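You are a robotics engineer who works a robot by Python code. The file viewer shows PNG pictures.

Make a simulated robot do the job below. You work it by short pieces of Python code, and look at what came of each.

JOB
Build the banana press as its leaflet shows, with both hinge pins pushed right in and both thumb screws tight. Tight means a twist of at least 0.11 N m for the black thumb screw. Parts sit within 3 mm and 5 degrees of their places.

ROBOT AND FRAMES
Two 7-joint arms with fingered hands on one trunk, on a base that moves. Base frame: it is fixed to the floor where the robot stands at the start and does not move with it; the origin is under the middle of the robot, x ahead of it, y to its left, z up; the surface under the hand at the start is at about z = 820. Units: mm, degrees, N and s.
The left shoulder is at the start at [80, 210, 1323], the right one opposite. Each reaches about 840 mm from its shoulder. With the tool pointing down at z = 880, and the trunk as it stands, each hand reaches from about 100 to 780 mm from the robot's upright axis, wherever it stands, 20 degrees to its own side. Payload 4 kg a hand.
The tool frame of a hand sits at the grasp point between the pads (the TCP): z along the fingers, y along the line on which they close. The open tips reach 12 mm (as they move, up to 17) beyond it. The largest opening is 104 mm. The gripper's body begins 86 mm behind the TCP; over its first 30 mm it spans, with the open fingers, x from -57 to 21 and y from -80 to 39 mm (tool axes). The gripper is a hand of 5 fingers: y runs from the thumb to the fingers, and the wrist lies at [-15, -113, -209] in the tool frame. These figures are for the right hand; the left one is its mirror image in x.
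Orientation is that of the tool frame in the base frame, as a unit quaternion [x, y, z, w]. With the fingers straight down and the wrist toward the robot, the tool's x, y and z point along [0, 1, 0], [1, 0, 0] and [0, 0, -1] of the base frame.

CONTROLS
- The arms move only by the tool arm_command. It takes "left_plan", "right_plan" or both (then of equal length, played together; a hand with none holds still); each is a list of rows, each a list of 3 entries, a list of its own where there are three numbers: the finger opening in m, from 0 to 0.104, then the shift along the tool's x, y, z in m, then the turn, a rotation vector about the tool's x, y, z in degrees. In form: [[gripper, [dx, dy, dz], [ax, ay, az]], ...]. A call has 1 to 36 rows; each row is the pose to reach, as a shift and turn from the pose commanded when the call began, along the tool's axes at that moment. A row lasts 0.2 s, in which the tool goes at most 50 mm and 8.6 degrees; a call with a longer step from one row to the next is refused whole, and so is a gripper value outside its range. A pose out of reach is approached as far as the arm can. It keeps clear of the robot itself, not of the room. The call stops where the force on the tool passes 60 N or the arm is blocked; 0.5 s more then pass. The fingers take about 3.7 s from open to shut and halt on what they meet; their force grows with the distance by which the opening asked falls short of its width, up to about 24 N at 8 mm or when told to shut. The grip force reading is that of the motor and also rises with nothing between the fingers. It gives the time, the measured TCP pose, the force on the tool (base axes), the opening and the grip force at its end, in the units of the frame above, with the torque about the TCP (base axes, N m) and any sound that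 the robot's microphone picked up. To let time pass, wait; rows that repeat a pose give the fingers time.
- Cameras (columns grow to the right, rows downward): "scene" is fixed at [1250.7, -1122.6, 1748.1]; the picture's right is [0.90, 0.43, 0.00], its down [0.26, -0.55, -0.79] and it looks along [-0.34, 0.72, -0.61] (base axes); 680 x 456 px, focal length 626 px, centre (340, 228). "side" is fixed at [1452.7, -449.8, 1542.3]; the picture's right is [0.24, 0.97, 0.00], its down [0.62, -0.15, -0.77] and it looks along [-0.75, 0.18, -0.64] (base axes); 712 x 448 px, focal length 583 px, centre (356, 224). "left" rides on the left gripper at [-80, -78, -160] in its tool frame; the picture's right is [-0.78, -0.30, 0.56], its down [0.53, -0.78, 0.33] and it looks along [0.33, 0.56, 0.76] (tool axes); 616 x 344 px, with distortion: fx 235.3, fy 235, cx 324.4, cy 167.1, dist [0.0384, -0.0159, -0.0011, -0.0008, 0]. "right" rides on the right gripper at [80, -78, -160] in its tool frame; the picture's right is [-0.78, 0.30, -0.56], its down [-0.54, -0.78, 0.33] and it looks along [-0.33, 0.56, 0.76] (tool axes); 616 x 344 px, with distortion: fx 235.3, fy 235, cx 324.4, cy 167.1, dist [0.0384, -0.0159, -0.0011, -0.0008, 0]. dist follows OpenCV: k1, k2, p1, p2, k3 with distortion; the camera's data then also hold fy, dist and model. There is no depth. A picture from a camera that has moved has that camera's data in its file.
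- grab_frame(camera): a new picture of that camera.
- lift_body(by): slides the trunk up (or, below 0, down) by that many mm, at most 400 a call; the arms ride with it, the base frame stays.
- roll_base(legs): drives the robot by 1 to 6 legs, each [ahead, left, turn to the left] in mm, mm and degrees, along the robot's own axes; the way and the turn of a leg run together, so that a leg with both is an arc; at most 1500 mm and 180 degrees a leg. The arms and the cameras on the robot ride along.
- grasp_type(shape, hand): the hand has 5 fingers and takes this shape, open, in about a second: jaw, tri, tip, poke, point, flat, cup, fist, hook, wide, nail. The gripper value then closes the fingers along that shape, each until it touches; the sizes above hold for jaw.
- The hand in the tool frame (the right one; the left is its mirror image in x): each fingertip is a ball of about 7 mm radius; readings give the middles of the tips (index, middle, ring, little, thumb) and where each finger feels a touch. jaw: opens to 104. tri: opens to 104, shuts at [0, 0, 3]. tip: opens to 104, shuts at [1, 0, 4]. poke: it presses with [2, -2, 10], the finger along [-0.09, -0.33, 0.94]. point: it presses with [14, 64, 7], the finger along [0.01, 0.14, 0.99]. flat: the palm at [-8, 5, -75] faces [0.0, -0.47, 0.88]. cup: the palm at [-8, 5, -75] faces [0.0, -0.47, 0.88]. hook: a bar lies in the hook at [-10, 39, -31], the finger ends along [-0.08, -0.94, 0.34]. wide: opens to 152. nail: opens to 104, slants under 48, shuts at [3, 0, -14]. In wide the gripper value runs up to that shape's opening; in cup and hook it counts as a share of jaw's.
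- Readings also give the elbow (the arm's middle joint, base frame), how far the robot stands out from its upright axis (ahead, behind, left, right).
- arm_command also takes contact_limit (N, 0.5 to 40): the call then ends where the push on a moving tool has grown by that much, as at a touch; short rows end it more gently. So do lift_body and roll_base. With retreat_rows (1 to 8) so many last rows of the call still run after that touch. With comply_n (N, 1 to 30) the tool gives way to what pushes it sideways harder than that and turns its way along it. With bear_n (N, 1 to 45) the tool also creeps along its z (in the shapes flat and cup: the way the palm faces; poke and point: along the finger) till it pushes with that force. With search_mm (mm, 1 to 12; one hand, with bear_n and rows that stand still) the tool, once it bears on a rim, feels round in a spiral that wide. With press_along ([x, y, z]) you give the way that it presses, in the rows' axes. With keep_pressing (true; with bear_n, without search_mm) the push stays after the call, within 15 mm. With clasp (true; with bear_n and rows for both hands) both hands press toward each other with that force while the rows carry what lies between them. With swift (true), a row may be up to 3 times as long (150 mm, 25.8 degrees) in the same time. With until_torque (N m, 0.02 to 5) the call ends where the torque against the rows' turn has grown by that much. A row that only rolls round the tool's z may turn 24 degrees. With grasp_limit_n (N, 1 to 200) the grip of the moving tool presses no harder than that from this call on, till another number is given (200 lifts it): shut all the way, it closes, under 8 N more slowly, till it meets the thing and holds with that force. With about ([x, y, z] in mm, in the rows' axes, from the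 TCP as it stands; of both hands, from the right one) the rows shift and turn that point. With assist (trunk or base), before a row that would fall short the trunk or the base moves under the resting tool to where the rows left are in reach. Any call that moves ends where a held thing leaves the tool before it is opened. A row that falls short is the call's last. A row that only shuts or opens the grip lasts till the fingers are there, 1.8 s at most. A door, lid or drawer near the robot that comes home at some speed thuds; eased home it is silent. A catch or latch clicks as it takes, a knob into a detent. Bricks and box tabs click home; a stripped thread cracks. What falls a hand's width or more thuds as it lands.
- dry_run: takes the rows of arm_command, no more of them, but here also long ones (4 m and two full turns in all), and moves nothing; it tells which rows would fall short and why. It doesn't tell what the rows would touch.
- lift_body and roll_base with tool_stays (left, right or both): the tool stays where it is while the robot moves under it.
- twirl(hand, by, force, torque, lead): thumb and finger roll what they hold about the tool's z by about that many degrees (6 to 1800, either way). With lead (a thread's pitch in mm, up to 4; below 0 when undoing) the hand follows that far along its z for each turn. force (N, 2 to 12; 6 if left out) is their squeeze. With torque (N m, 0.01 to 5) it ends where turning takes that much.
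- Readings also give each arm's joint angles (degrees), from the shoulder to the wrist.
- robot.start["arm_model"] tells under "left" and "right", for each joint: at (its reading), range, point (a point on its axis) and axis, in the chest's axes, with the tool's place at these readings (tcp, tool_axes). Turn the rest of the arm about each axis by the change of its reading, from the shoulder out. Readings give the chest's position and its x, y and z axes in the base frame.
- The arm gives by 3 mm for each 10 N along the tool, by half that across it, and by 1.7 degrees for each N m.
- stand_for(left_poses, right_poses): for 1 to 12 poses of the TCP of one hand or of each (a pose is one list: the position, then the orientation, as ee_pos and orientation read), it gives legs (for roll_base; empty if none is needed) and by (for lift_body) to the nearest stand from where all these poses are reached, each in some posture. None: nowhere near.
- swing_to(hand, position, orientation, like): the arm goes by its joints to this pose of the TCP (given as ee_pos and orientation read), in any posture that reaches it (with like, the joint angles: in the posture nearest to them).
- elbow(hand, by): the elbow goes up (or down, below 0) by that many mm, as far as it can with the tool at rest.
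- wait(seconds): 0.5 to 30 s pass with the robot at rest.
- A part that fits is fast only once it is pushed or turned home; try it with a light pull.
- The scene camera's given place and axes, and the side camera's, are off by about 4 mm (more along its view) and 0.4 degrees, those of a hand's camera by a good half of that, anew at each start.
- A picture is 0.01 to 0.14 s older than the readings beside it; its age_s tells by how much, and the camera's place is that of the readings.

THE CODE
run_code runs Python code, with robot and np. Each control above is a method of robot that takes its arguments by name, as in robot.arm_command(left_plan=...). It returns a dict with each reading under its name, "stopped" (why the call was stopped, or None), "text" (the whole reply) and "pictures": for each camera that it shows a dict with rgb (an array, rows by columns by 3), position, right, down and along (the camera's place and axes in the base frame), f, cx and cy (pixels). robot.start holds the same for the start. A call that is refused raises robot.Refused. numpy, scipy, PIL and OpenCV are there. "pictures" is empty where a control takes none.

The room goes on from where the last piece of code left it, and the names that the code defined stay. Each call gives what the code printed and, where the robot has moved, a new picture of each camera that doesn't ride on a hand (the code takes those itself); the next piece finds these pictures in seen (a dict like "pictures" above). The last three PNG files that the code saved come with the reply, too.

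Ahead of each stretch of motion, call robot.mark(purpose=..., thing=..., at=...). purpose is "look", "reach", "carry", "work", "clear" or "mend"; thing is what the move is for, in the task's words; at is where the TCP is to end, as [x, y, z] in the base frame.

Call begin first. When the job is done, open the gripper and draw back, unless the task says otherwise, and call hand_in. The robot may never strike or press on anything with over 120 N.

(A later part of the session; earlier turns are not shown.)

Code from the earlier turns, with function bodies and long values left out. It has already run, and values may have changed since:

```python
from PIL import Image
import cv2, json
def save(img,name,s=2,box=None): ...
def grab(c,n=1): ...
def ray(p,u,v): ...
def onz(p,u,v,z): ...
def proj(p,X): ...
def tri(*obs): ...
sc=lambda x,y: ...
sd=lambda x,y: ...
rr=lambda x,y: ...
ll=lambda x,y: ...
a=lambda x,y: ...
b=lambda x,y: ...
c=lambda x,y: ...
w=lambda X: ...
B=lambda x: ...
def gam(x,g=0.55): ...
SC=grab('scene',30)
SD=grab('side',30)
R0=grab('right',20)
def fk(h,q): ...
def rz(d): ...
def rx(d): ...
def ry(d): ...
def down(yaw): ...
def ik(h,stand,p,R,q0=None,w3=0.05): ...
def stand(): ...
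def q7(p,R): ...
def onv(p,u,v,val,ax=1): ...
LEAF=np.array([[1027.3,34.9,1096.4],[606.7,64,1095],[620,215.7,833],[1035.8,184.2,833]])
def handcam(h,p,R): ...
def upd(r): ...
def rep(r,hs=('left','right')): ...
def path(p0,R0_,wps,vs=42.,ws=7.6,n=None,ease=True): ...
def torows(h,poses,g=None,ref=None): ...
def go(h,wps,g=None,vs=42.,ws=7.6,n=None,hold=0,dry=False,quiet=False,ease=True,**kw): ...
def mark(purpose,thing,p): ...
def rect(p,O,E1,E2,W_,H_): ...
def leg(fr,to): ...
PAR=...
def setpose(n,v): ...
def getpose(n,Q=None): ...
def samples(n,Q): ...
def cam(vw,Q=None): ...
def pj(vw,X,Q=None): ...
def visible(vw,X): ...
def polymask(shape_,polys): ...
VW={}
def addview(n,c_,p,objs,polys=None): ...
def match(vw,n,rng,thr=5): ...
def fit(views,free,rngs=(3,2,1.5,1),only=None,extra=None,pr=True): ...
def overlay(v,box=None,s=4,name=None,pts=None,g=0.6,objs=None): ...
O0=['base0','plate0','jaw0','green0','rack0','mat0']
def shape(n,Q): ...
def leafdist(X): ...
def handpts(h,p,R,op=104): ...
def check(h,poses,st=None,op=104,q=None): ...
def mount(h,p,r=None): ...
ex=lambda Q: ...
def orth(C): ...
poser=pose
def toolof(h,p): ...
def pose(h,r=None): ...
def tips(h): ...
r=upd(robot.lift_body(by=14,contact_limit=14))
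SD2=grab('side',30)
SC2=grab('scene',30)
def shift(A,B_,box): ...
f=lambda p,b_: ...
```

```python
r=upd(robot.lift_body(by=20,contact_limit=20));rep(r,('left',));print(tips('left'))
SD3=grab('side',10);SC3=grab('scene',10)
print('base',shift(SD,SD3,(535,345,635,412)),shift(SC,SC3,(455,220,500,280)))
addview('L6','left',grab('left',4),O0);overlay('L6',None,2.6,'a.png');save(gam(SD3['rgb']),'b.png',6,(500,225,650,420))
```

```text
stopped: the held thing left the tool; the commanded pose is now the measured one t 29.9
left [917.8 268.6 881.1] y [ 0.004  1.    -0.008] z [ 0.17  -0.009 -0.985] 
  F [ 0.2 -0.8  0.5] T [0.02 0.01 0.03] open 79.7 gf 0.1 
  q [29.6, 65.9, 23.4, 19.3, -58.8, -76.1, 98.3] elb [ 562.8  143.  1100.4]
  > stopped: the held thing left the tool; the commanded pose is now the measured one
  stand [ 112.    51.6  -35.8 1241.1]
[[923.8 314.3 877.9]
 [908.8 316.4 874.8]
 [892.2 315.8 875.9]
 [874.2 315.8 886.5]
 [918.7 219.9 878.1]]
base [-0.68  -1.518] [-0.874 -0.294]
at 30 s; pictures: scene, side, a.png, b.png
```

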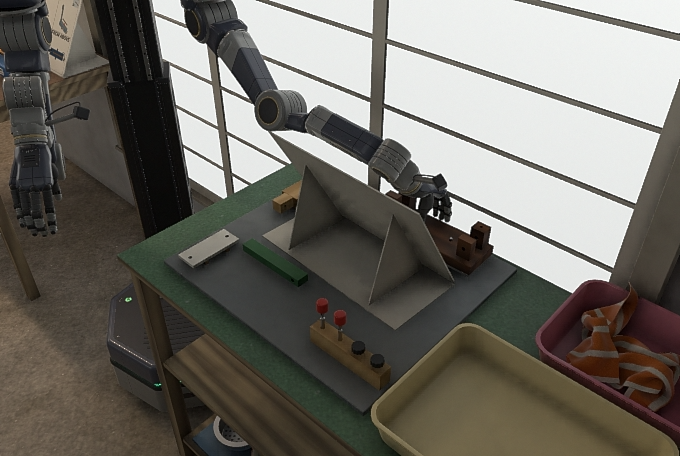

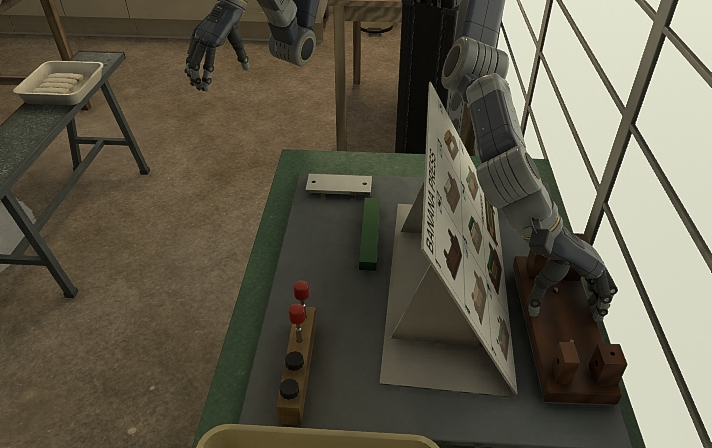

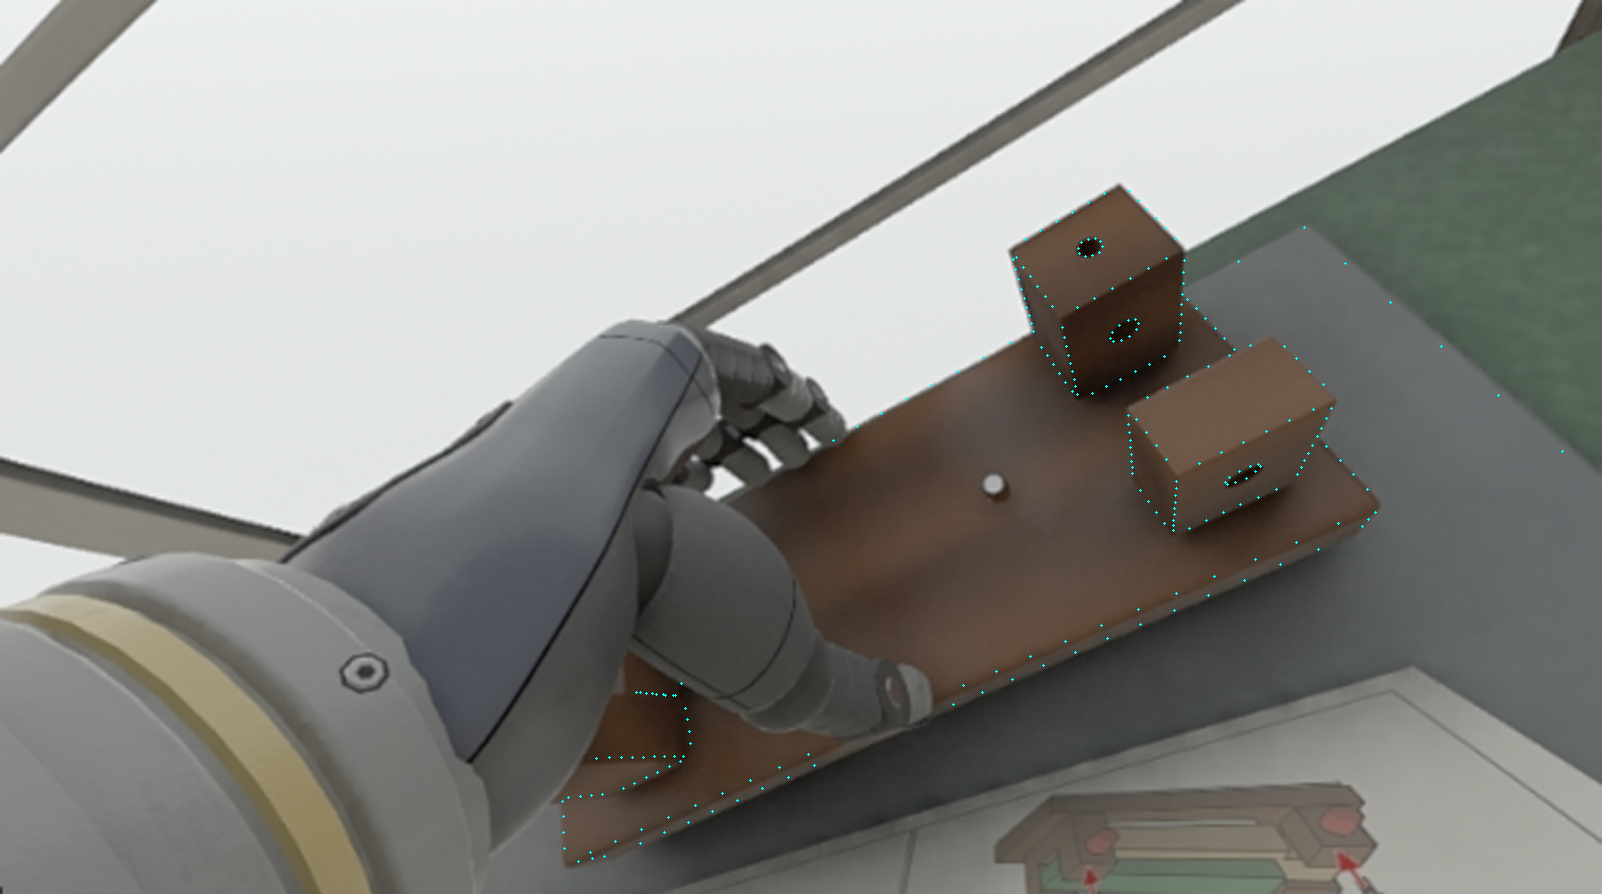

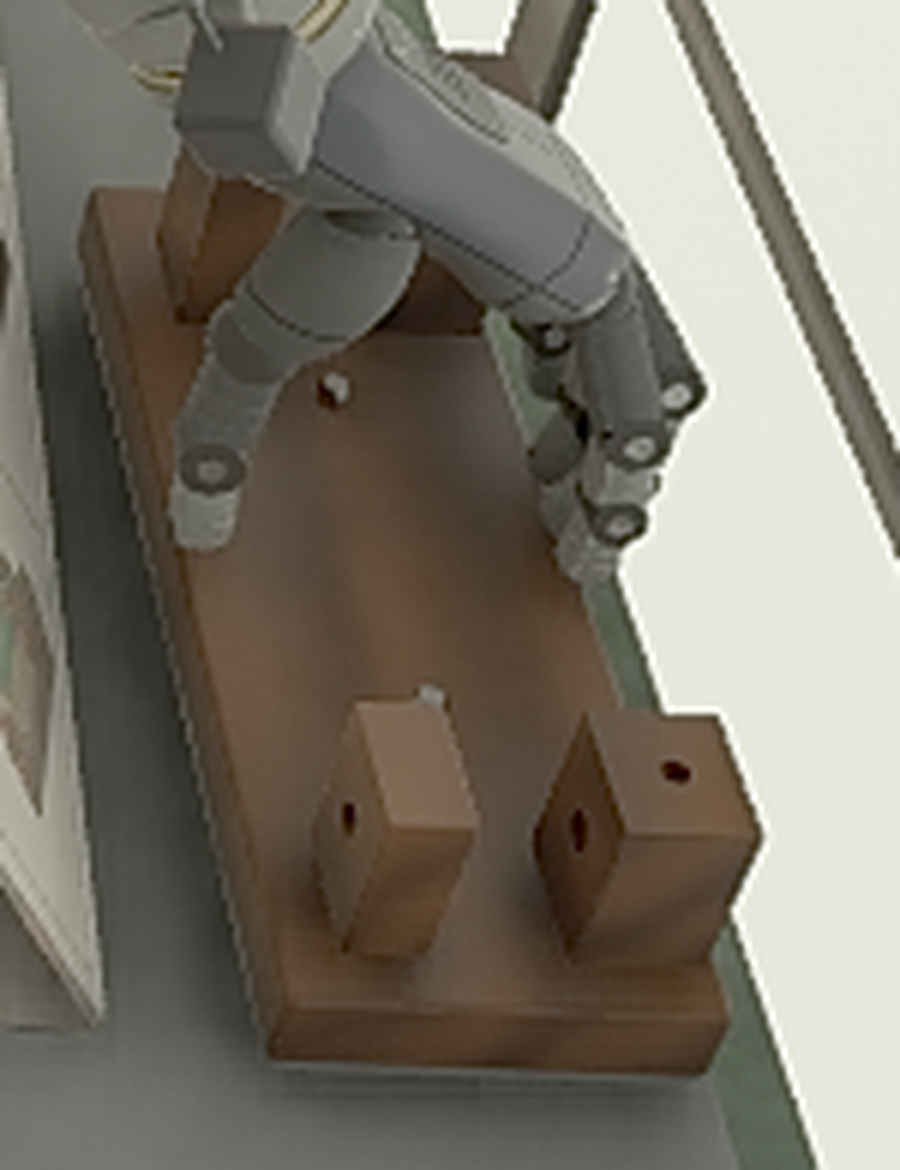

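```python
_posec=pose
def pose(h,r=None):
    if r is not None: return poser(h,r)
    p1,R1=_posec(h);p2,R2_=poser(h);return (p1+p2)/2,orth(R1+R2_)
Rd=down(0)
wp=[((905,268,960),down(80)@ry(0)),((845,262,985),down(25)),((819,268,965),Rd)]
q=check('left',path(*pose('left'),wp),op=80)
mark('reach','press base',(819,268,882))
r=go('left',wp,g=62);print(tips('left'))
O1=['base1','plate0','jaw0','green0','rack0','mat0'];setpose('base1',[PAR['base0.'+k] for k in 'uvza']);PAR['base1.u']-=2
addview('L7','left',grab('left',6),O1);addview('SD1','side',grab('side',6),O1,[[(480,0),(640,0),(640,250),(480,250)]]);overlay('L7',None,2.6,'a.png');
```

```text
[915. 268. 899.] [ 30.  67.  21.  21. -56. -78.  94.] 0.0 elb [ 567.  142. 1106.] leaf hand/arm 49.0 22.0 maxv 332.0 minz 887.0 1044.0
[911. 268. 930.] [ 30.  68.  18.  24. -54. -83.  87.] 0.0 elb [ 569.  142. 1111.] leaf hand/arm 64.0 23.0 maxv 333.0 minz 920.0 1049.0
[905. 268. 960.] [ 31.  70.  16.  26. -51. -87.  77.] 0.0 elb [ 574.  144. 1121.] leaf hand/arm 78.0 27.0 maxv 336.0 minz 949.0 1059.0
[898. 268. 966.] [ 30.  65.  14.  38. -47. -88.  67.] 0.0 elb [ 561.  144. 1096.] leaf hand/arm 81.0 22.0 maxv 339.0 minz 955.0 1034.0
[891. 267. 972.] [ 30.  60.  12.  47. -43. -88.  58.] 0.0 elb [ 550.  147. 1076.] leaf hand/arm 84.0 24.0 maxv 341.0 minz 961.0 1014.0
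[883. 266. 976.] [ 31.  57.  11.  55. -39. -87.  49.] 0.0 elb [ 539.  152. 1060.] leaf hand/arm 87.0 30.0 maxv 343.0 minz 965.0 998.0
[875. 265. 980.] [ 32.  54.  10.  61. -34. -87.  41.] 0.0 elb [ 529.  156. 1047.] leaf hand/arm 90.0 36.0 maxv 343.0 minz 969.0 985.0
[867. 264. 982.] [ 33.  51.   9.  67. -29. -87.  33.] 0.0 elb [ 520.  162. 1036.] leaf hand/arm 90.0 44.0 maxv 342.0 minz 971.0 974.0
[859. 263. 984.] [ 35.  48.   8.  72. -24. -87.  25.] 0.0 elb [ 511.  169. 1027.] leaf hand/arm 89.0 53.0 maxv 340.0 minz 973.0 965.0
[851. 262. 985.] [ 37.  46.   7.  76. -19. -87.  18.] 0.0 elb [ 503.  176. 1020.] leaf hand/arm 90.0 61.0 maxv 337.0 minz 974.0 958.0
[843. 262. 985.] [ 39.  45.   7.  79. -13. -87.  10.] 0.0 elb [ 497.  184. 1014.] leaf hand/arm 92.0 68.0 maxv 334.0 minz 974.0 952.0
[836. 263. 982.] [ 41.  43.   6.  81.  -7. -87.   2.] 0.0 elb [ 490.  190. 1009.] leaf hand/arm 96.0 76.0 maxv 332.0 minz 971.0 947.0
[828. 265. 975.] [ 44.  41.   6.  82.  -1. -86.  -5.] 0.0 elb [ 482.  198. 1003.] leaf hand/arm 99.0 85.0 maxv 329.0 minz 964.0 941.0
[822. 267. 969.] [ 46.  40.   5.  82.   4. -86. -11.] 0.0 elb [ 477.  205. 1000.] leaf hand/arm 103.0 92.0 maxv 328.0 minz 958.0 938.0
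[819. 268. 965.] [ 48.  40.   5.  82.   7. -86. -15.] 0.0 elb [473. 209. 998.] leaf hand/arm 105.0 97.0 maxv 333.0 minz 954.0 936.0
stopped: None t 33.4
left [817.5 268.5 963.7] y [ 1.    -0.002  0.   ] z [ 0.    -0.001 -1.   ] 
  F [ 0.6 -0.2  0.1] T [ 0.01  0.   -0.01] open 61.2 gf 0.0 
  q [32.2, 42.3, 27.8, 83.3, -4.1, -87.0, -24.8] elb [ 489.4  160.2 1005.8]
  > left joints allow a turn about the tool's z of: [100.0, -140.0]
  stand [ 112.1   51.7  -35.8 1241.1]
[[855.  262.7 960.1]
 [856.3 279.8 960.4]
 [855.8 295.9 963.5]
 [857.3 309.9 976.2]
 [778.2 268.3 961. ]]
at 33 s; pictures: scene, side, a.png
```

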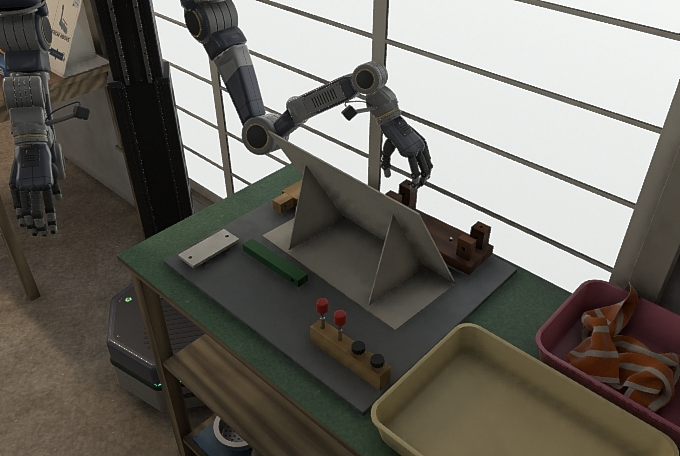

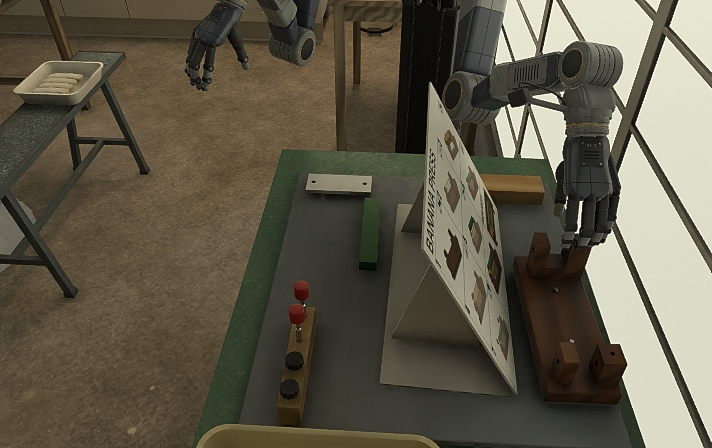

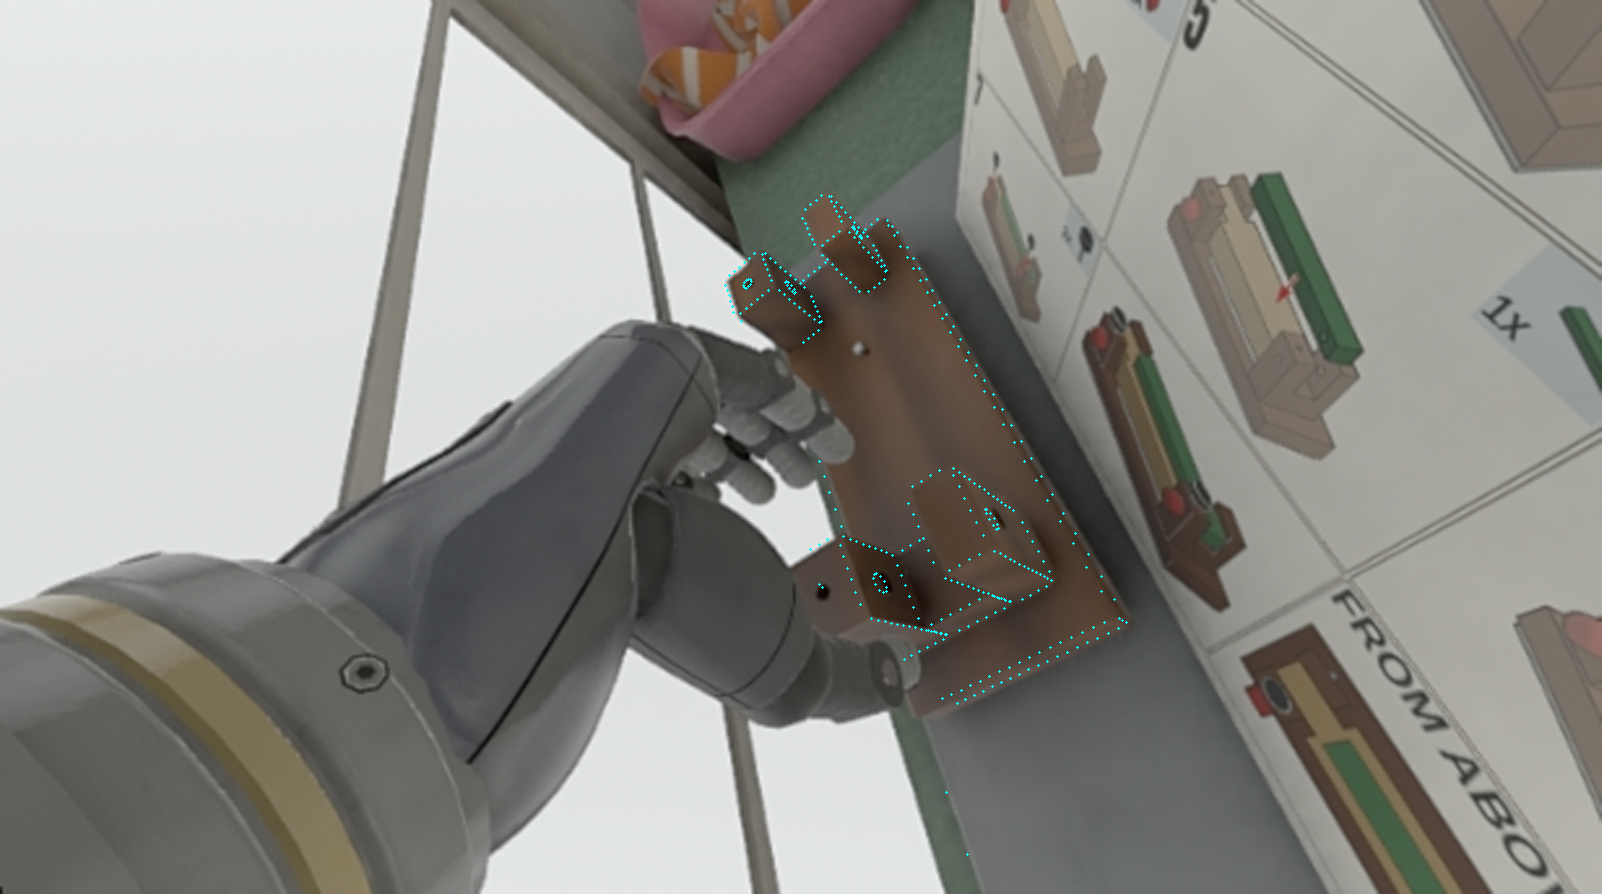

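```python
r=go('left',[((819,268,886),Rd)],vs=20,contact_limit=4);print(tips('left'))
if not r['stopped']:
    r=go('left',[pose('left')],g=20,hold=1);print(tips('left'))
save(gam(grab('left',4)['rgb'],.7),'a.png',2)
```

```text
stopped: None t 36.9
left [820.  267.5 886.7] y [ 1.    -0.     0.001] z [ 0.001 -0.002 -1.   ] 
  F [-0.  -0.2  0.2] T [-0.02  0.   -0.03] open 61.2 gf 0.0 
  q [31.4, 34.9, 29.1, 77.9, -1.1, -74.8, -25.4] elb [458.  154.2 986.8]
  > left joints allow a turn about the tool's z of: [90.0, -130.0]
  stand [ 112.1   51.7  -35.8 1241.1]
[[857.6 261.8 883.1]
 [858.9 278.9 883.4]
 [858.4 295.  886.4]
 [859.9 309.1 899.1]
 [780.8 267.3 883.9]]
stopped: None t 38.6
left [819.6 267.5 886.9] y [ 1.    -0.006  0.001] z [ 0.001 -0.001 -1.   ] 
  F [ 3.5 -1.5  0.8] T [ 0.   -0.01 -0.12] open 25.8 gf 18.9 
  q [31.6, 35.0, 29.1, 77.8, -0.9, -74.8, -25.8] elb [453.7 159.5 983.8]
  > left_mean force: [1.53, -0.68, 0.04]
  > left_touch: [[-6.3, 16.1, 3.5], [10.0, 15.5, 4.1], [28.0, 15.4, -0.2], [42.1, 15.9, -12.3], [-1.0, -18.2, 2.4]]
  > right_mean force: [-0.05, 0.03, -0.04]
  > left joints allow a turn about the tool's z of: [90.0, -130.0]
  stand [ 112.1   51.7  -35.8 1241.1]
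[[839.3 259.7 883.1]
 [840.8 277.6 883.3]
 [841.3 296.1 886.9]
 [841.2 309.1 900. ]
 [796.9 267.1 884.5]]
at 39 s; pictures: scene, side, a.png
```

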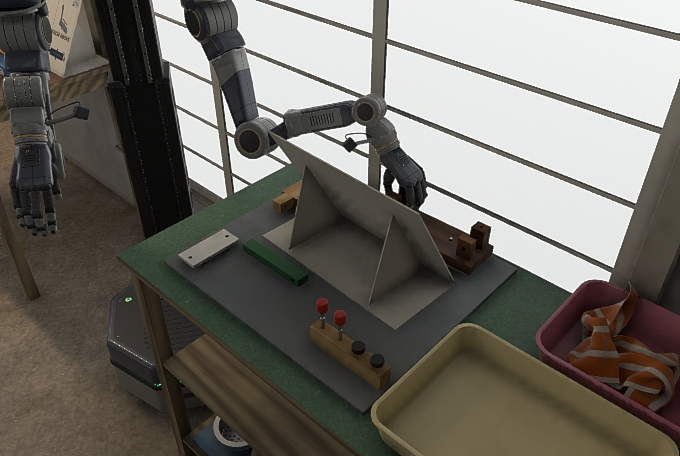

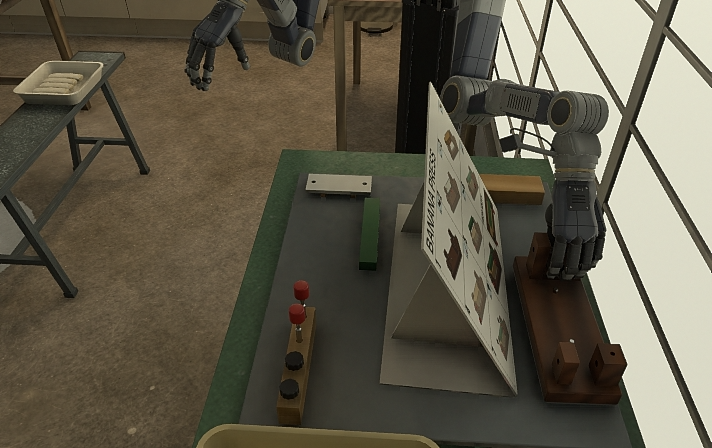

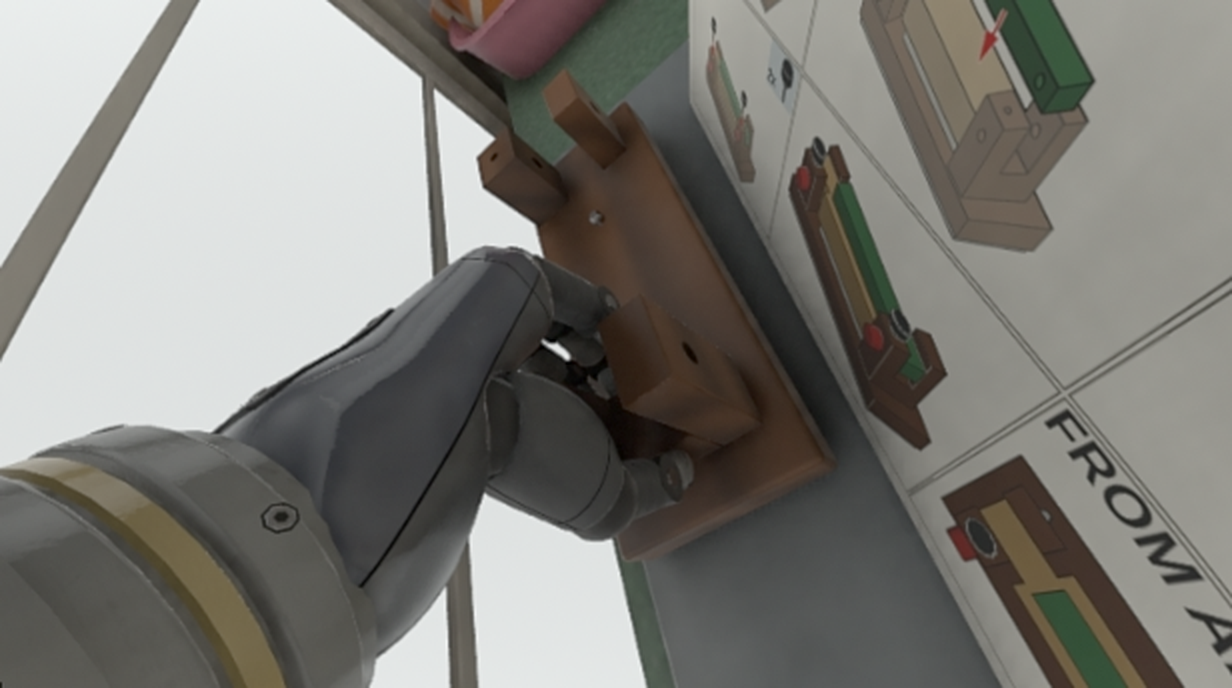

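```python
mark('carry','press base',(655,280,889))
r=go('left',[((750,275,889),Rd)],g=0,vs=10,contact_limit=28,ease=False);print(tips('left'))
save(gam(grab('left',4)['rgb'],.7),'a.png',2);save(gam(grab('side',6)['rgb']),'b.png',5,(470,150,650,420))
```

```text
stopped: None t 42.0
left [752.9 273.6 887.5] y [1.    0.001 0.006] z [ 0.006 -0.004 -1.   ] 
  F [ 7.1 -0.9 -0.7] T [-0.04 -0.03 -0.09] open 26.3 gf 23.6 
  q [30.0, 23.7, 31.2, 93.8, 4.4, -80.4, -26.4] elb [401.1 159.4 959.3]
  > left_touch: [[-7.2, 17.7, 3.1], [10.3, 17.2, 3.6], [26.8, 17.3, -0.3], [41.8, 16.5, -12.7], [-1.1, -15.8, 2.4]]
  > left joints allow a turn about the tool's z of: [170.0, -190.0]
  stand [ 112.1   51.7  -35.8 1241.2]
[[774.5 266.9 883.5]
 [775.1 284.7 884.2]
 [774.2 301.5 888.3]
 [774.1 315.4 900.6]
 [731.4 272.8 885.2]]
at 42 s; pictures: scene, side, a.png, b.png
```

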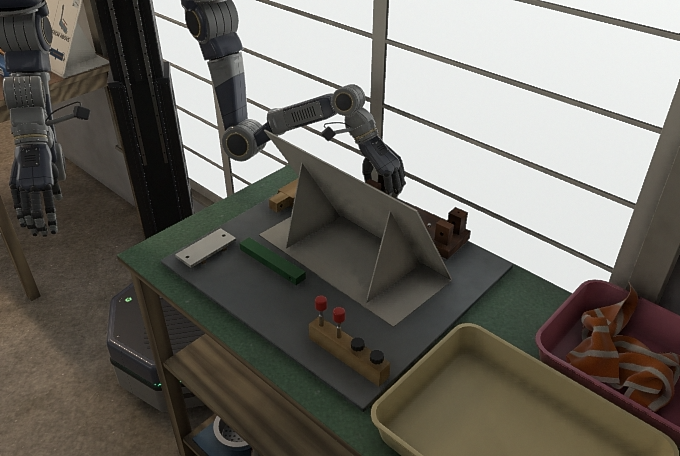

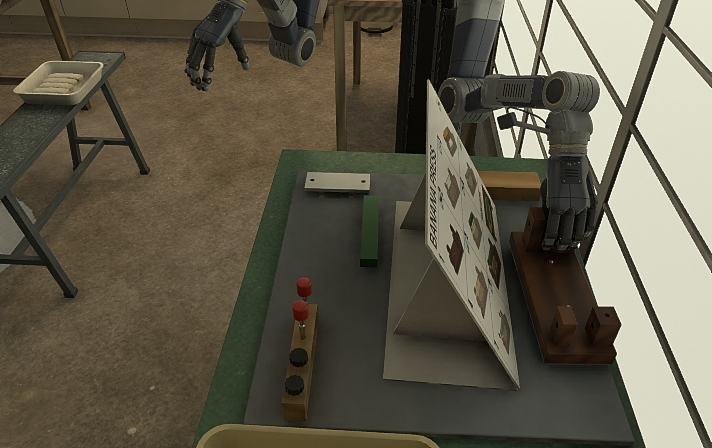

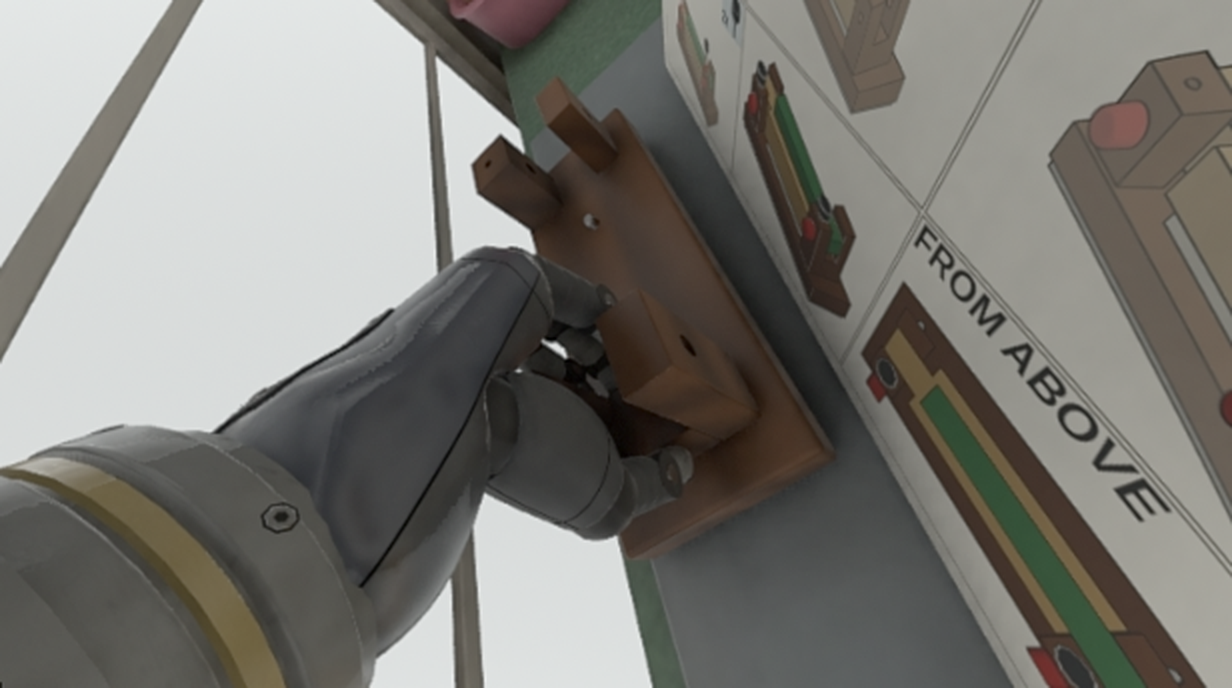

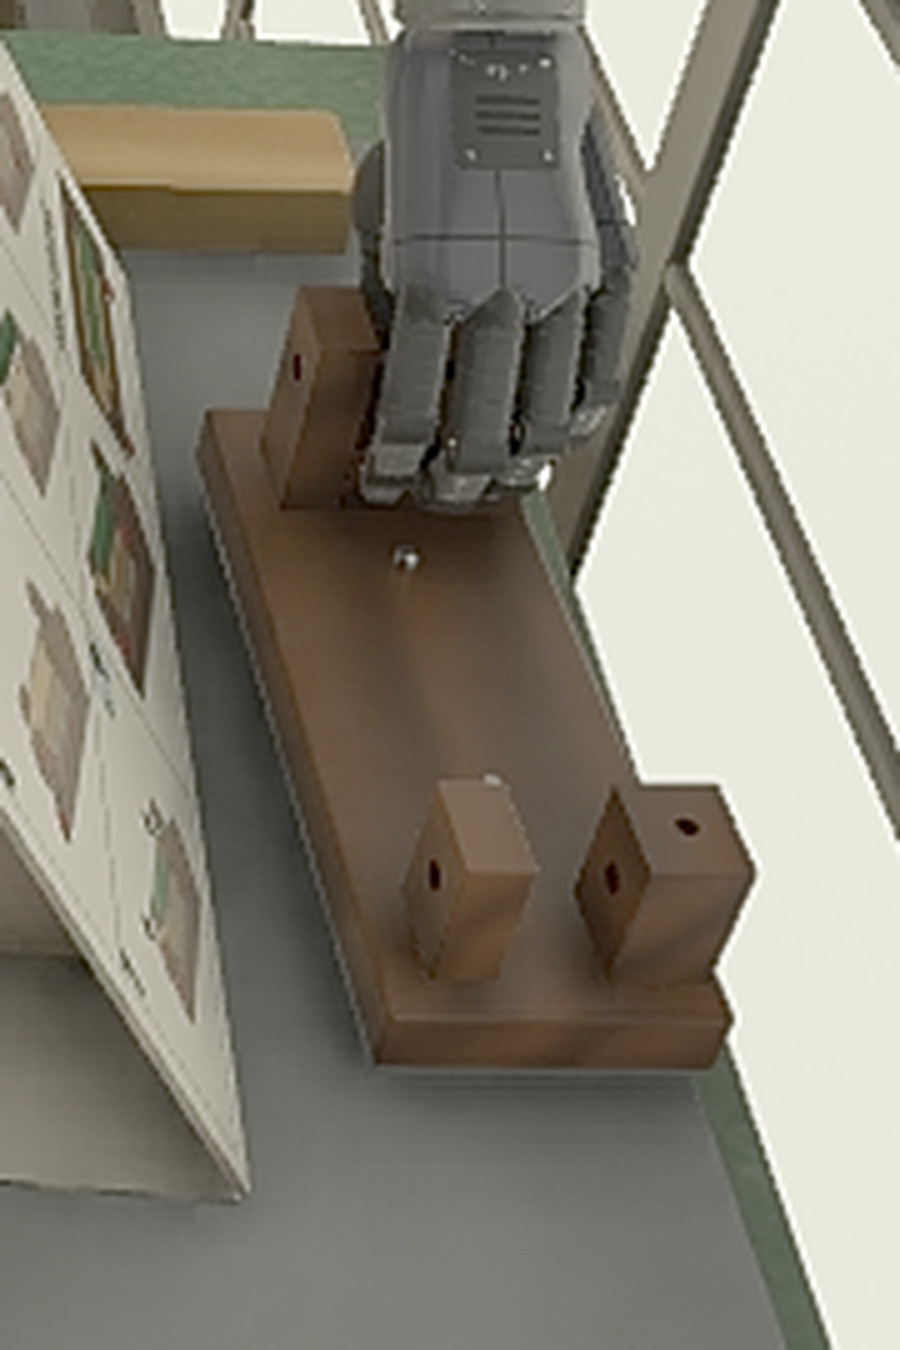

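```python
def clone(a_,b_,d=(0,0,0,0)):
    for k in 'uvzabc': PAR[b_+'.'+k]=PAR[a_+'.'+k]
    for k,x in zip('uvza',d): PAR[b_+'.'+k]+=x
O2=['base2','plate2','jaw2','green2','rack2','mat2']
clone('base0','base2',(-68,4,0,-1.5))
for n in O2[1:]: clone(n[:-1]+'0',n,(-9,0,0,0.5))
addview('SC2','scene',grab('scene',12),O2,[[(355,100),(410,100),(410,200),(355,200)],[(288,160),(345,200),(288,250)]]);addview('SD2','side',grab('side',12),O2,[[(540,60),(600,60),(600,252),(540,252)],[(190,420),(445,428),(445,448),(190,448)]])
addview('L8','left',grab('left',6),O2)
fit(['SC2','SD2'],[n+':uva' for n in O2],rngs=(4,3,2,1.5,1))
for n in O2: print(n,[round(PAR[n+'.'+k]-PAR[n[:-1]+'0.'+k],2) for k in 'uva'])
overlay('SC2',(110,120,560,440),3.5,'a.png');overlay('SD2',(190,130,660,448),3.5,'b.png');
```

```text
base2.u=853.22(0.13) base2.v=275.70(0.10) base2.a=2.34(0.06) plate2.u=551.98(0.19) plate2.v=-101.27(0.18) plate2.a=89.91(0.26) jaw2.u=552.15(0.44) jaw2.v=120.91(0.38) jaw2.a=-90.10(0.26) green2.u=768.16(0.31) green2.v=-30.84(0.20) green2.a=0.18(0.15) rack2.u=1000.08(0.23) rack2.v=-121.02(0.12) rack2.a=0.08(0.12) mat2.u=796.71(0.18) mat2.v=69.03(0.16) mat2.a=0.02(0.04)
[('SC2', 'base2', 187, 0.14), ('SC2', 'plate2', 130, 0.01), ('SC2', 'jaw2', 68, 0.13), ('SC2', 'green2', 108, 0.12), ('SC2', 'rack2', 102, 0.12), ('SC2', 'mat2', 98, 0.14), ('SD2', 'base2', 304, 0.15), ('SD2', 'plate2', 131, 0.13), ('SD2', 'jaw2', 58, 0.13), ('SD2', 'green2', 114, 0.13), ('SD2', 'rack2', 99, 0.24), ('SD2', 'mat2', 82, 0.14)]
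base2 [-68.09, 7.48, 2.29]
plate2 [-6.65, -3.55, 0.95]
jaw2 [-9.88, -3.0, 1.03]
green2 [-7.93, 0.98, 1.18]
rack2 [-6.13, 4.44, 1.03]
mat2 [-9.77, 0.85, 1.0]
at 42 s; pictures: a.png, b.png
```

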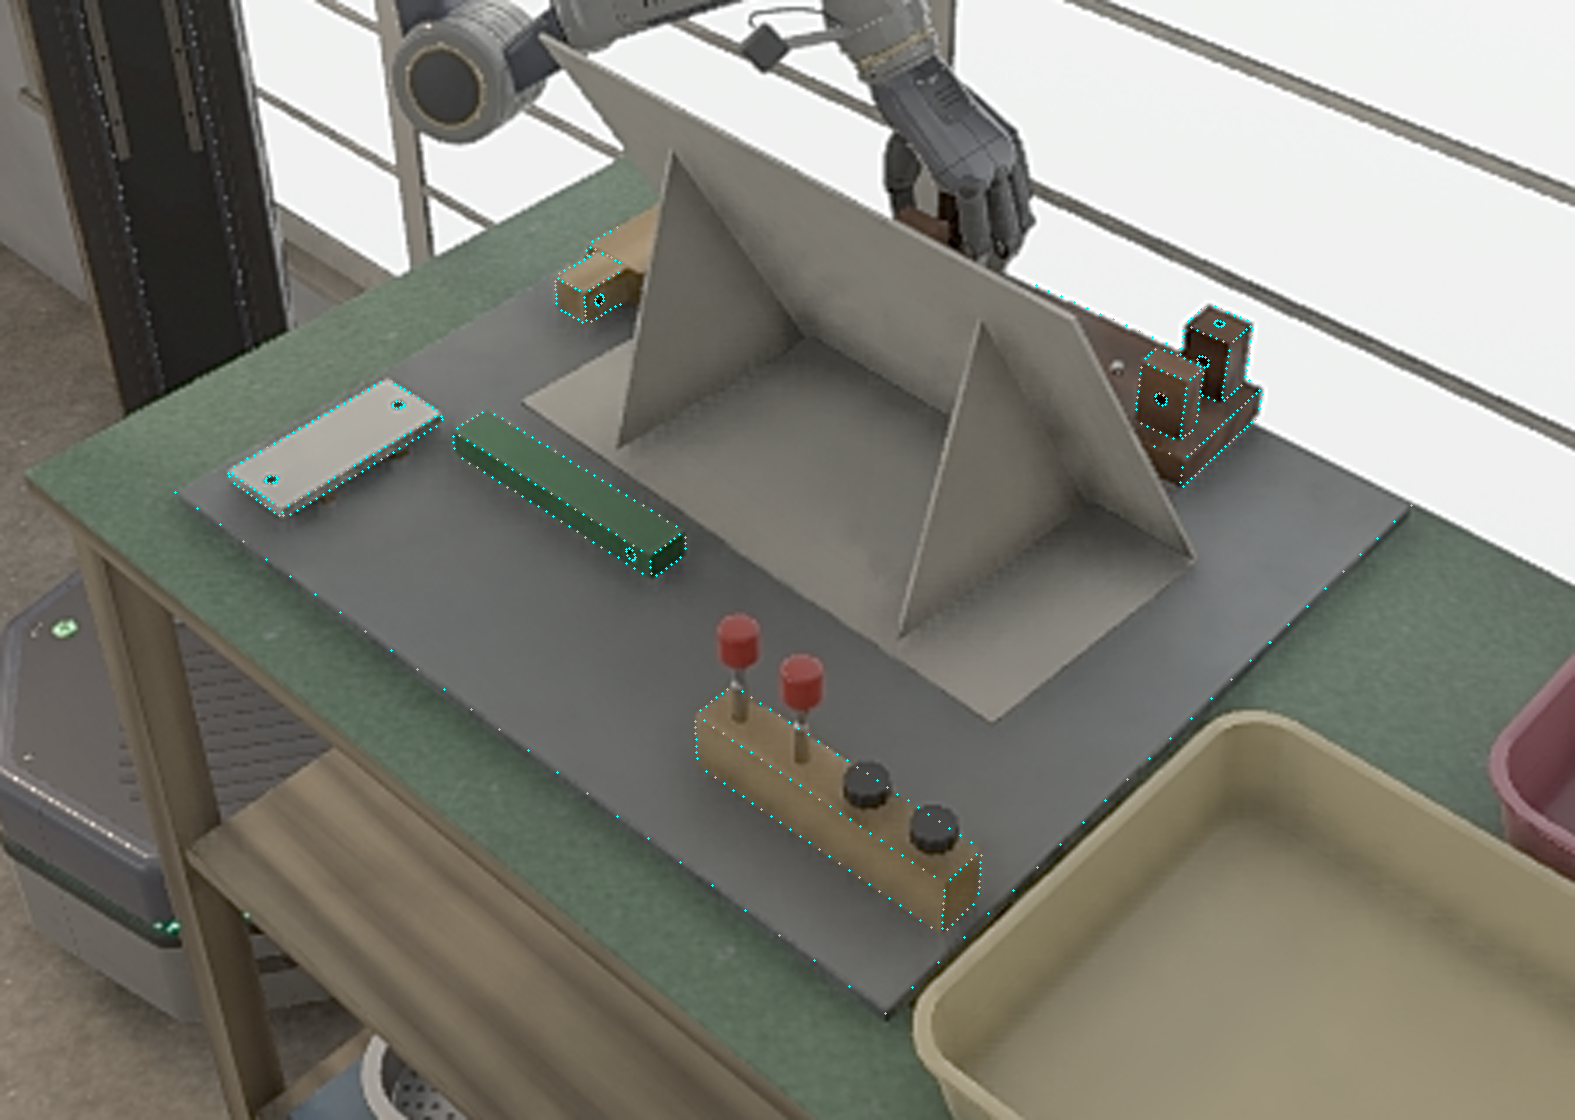

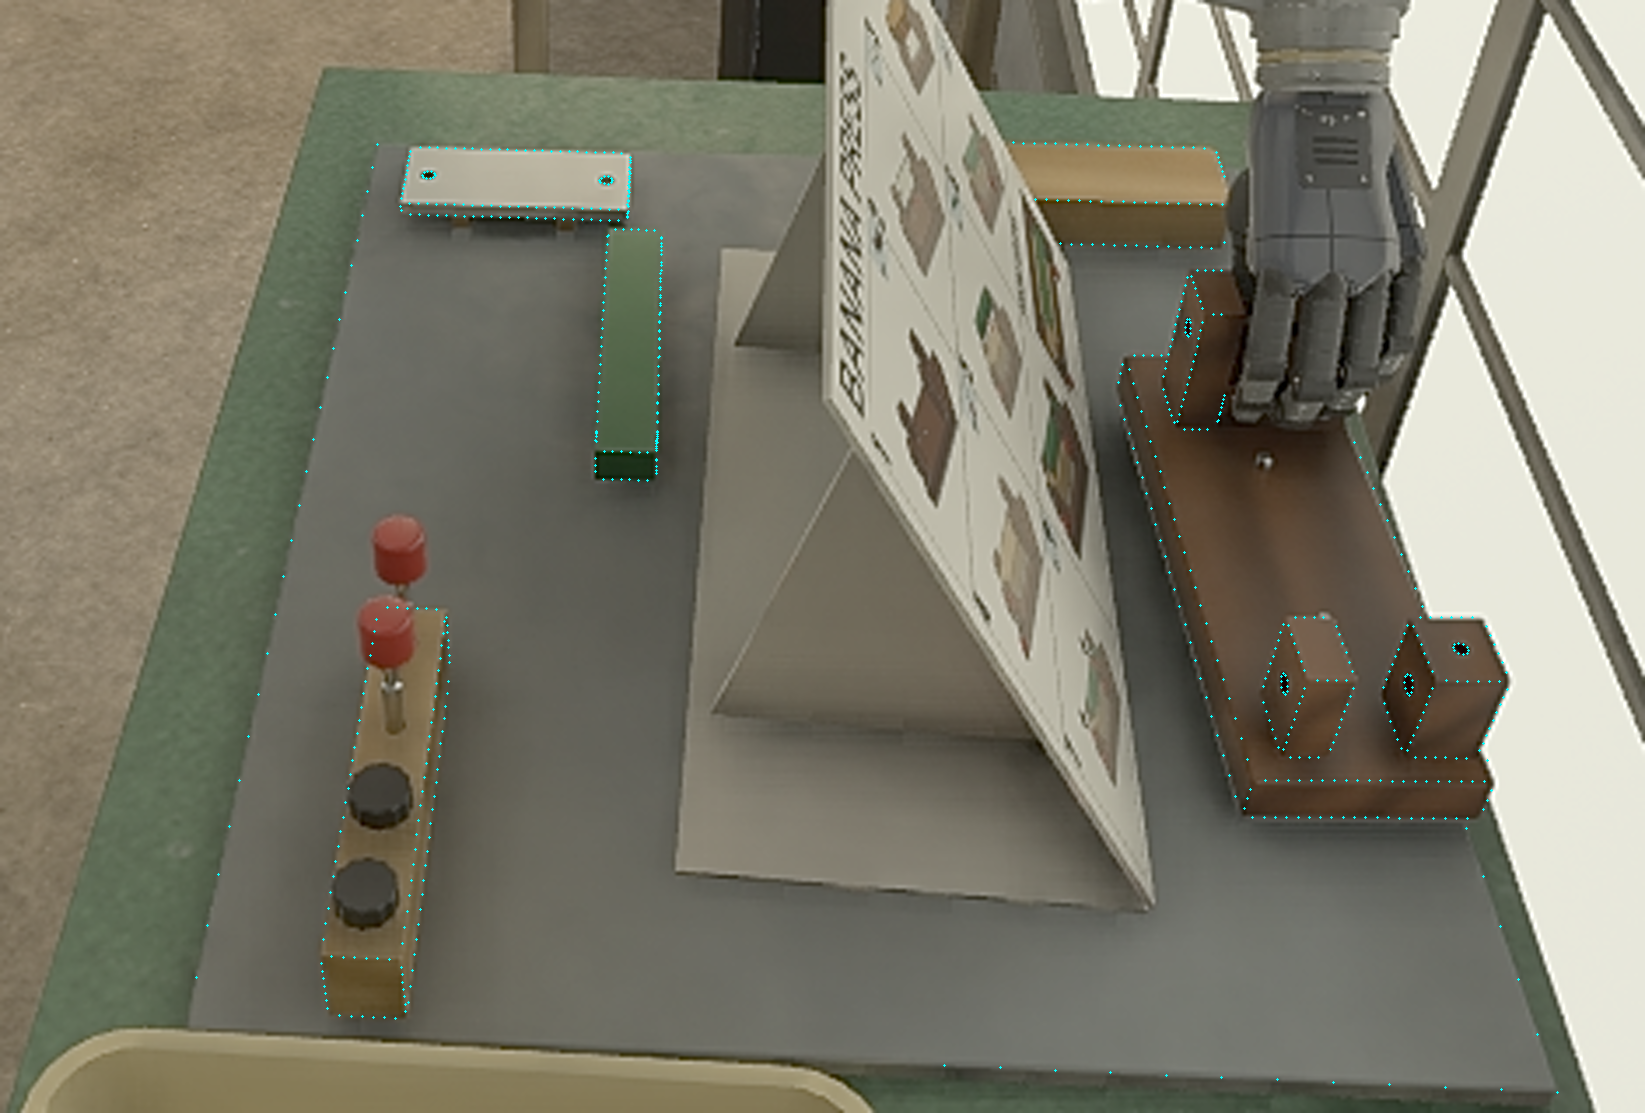

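```python
def moved(X,a_='mat0',b_='mat2'):
    t0,R0_=getpose(a_);t1,R1=getpose(b_);return (np.array(X,float)-t0)@R0_@R1.T+t1
LEAF0=LEAF.copy();LEAF=moved(LEAF0);print(LEAF.round())
r=go('left',[((755,274,896),ry(1)@Rd)],vs=3,contact_limit=18,hold=3,ease=False);print(tips('left'))
SD3=grab('side',10);SC3=grab('scene',10)
print('tall end',shift(VW['SD2']['p'],SD3,(507,203,542,260)),'far end',shift(VW['SD2']['p'],SD3,(540,300,625,370)),'rack',shift(VW['SD2']['p'],SD3,(270,275,325,425)))
save(gam(grab('left',4)['rgb'],.7),'a.png',2)
```

```text
[[1018.   40. 1096.]
 [ 597.   61. 1095.]
 [ 608.  213.  833.]
 [1024.  189.  833.]]
stopped: None t 43.7
left [752.5 274.5 902.9] y [ 1.     0.005 -0.011] z [-0.011  0.005 -1.   ] 
  F [ 1.8 -0.2  6.7] T [ 0.01 -0.12  0.01] open 19.9 gf 24.0 
  q [30.4, 26.2, 30.5, 93.9, 2.2, -83.5, -25.9] elb [414.3 157.  965.9]
  > left_mean force: [1.41, -0.69, 2.19]
  > left_touch: [[-8.6, 15.3, 10.1], [12.8, 14.3, 10.0], [26.8, 14.3, 0.1], [44.0, 13.6, -11.7], [7.3, -18.8, 10.2]]
  > right_mean force: [0.02, -0.15, 0.27]
  > left joints allow a turn about the tool's z of: [160.0, -180.0]
  stand [ 112.    51.6  -35.8 1242.4]
[[766.8 269.2 899.9]
 [769.3 285.8 899. ]
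 [771.6 301.1 902.8]
 [771.4 317.9 915.4]
 [734.4 277.3 901.6]]
tall end [ 0.497 -0.921] far end [-0.502 -1.472] rack [ 0.163 -0.049]
at 45 s; pictures: scene, side, a.png
```

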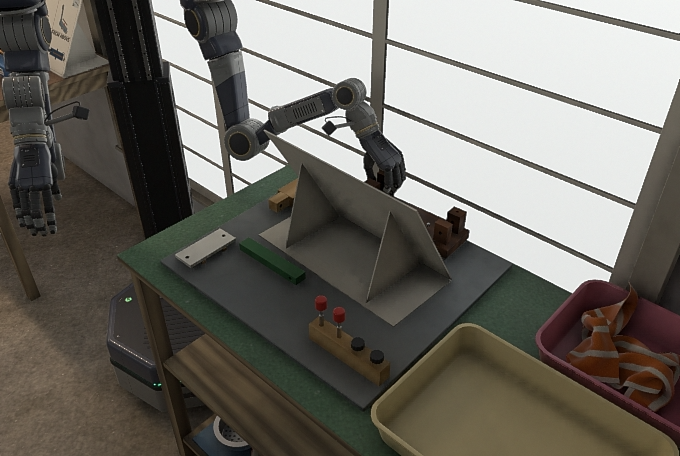

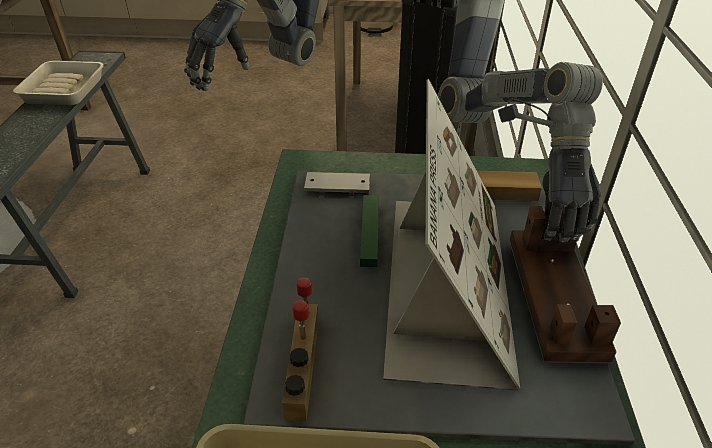

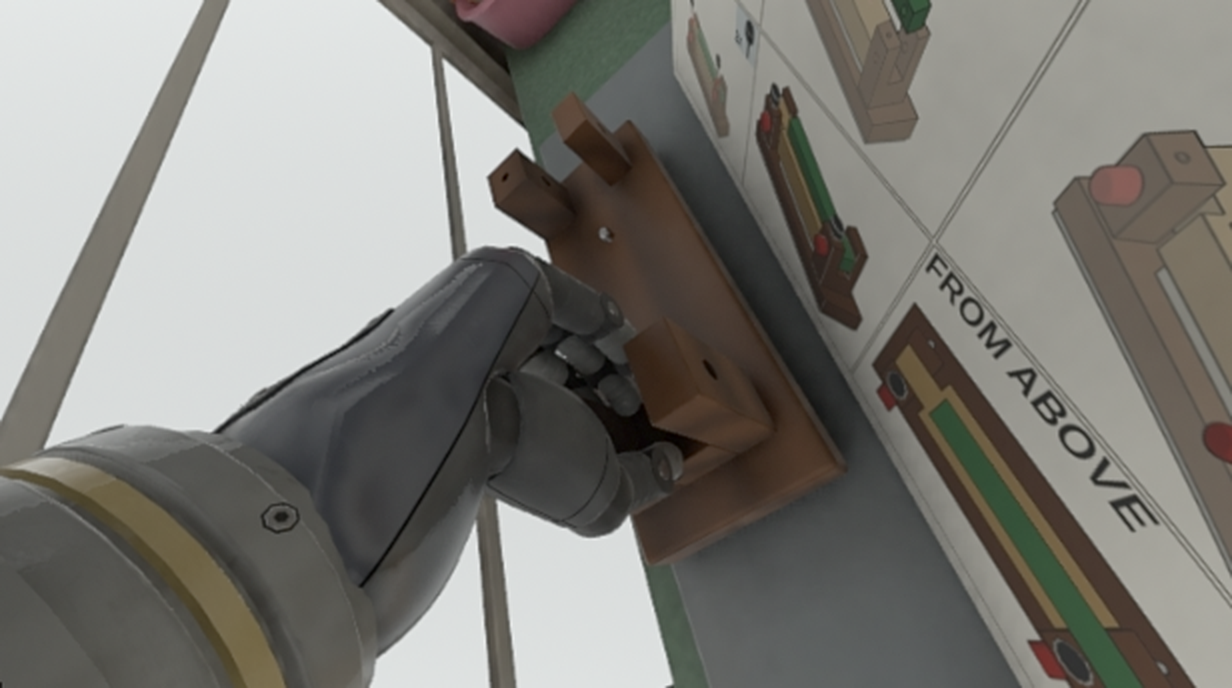

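```python
O3=['base3','plate2','jaw2','green2','rack2','mat2'];clone('base2','base3',(-2,0,0,-.4))
addview('SC3','scene',SC3,O3,[[(355,100),(410,100),(410,200),(355,200)]]);addview('SD3','side',SD3,O3,[[(540,60),(600,60),(600,245),(540,245)]])
fit(['SC3','SD3'],['base3:uva'],only=['base3'])
def inb(n,x): 
    t,R=getpose(n);return t+R@np.array(x,float)
pg=inb('base3',(-100,0,21));print(pg)
mark('mend','press base',pg)
p,R=pose('left')
r=go('left',[(p,R)],g=48,quiet=True);print(pose('left')[0])
r=go('left',[(pg,Rd)],vs=6,contact_limit=5)
if not r['stopped']:
    r=go('left',[pose('left')],g=0);print(tips('left'))
```

```text
base3.u=850.07(0.13) base3.v=276.48(0.11) base3.a=2.06(0.06)
[('SC3', 'base3', 181, 0.13), ('SD3', 'base3', 329, 0.14)]
[750.13218659 272.88517062 885.80104409]
[753.57292935 275.47403801 901.68544468]
stopped: None t 48.1
left [747.5 272.6 880.9] y [ 1.     0.001 -0.012] z [-0.012 -0.003 -1.   ] 
  F [0.1 0.6 0. ] T [0.   0.03 0.02] open 48.3 gf 0.1 
  q [29.8, 23.0, 31.1, 93.3, 4.0, -80.2, -26.0] elb [399.  160.6 958. ]
  > left joints allow a turn about the tool's z of: [160.0, -190.0]
  stand [ 112.1   51.7  -35.8 1240. ]
stopped: None t 49.8
left [748.7 272.  881.5] y [ 1.    -0.003 -0.011] z [-0.011 -0.004 -1.   ] 
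  F [2.5 1.  1. ] T [-0.01  0.02 -0.11] open 26.3 gf 23.9 
  q [30.0, 23.2, 31.0, 93.3, 4.2, -80.3, -26.4] elb [400.3 159.8 958.1]
  > left_mean force: [1.62, -0.45, 0.03]
  > left_touch: [[-6.4, 19.0, 4.4], [10.7, 18.0, 3.8], [26.7, 16.8, 0.5], [42.5, 16.0, -11.6], [-0.1, -16.8, 3.1]]
  > right_mean force: [-0.03, -0.07, 0.0]
  > left joints allow a turn about the tool's z of: [160.0, -190.0]
  stand [ 112.1   51.7  -35.8 1241.6]
[[772.  265.4 877.3]
 [772.3 283.5 877.4]
 [770.9 299.4 881.2]
 [769.7 314.  892.8]
 [728.6 270.5 879.1]]
at 50 s; pictures: scene, side
```

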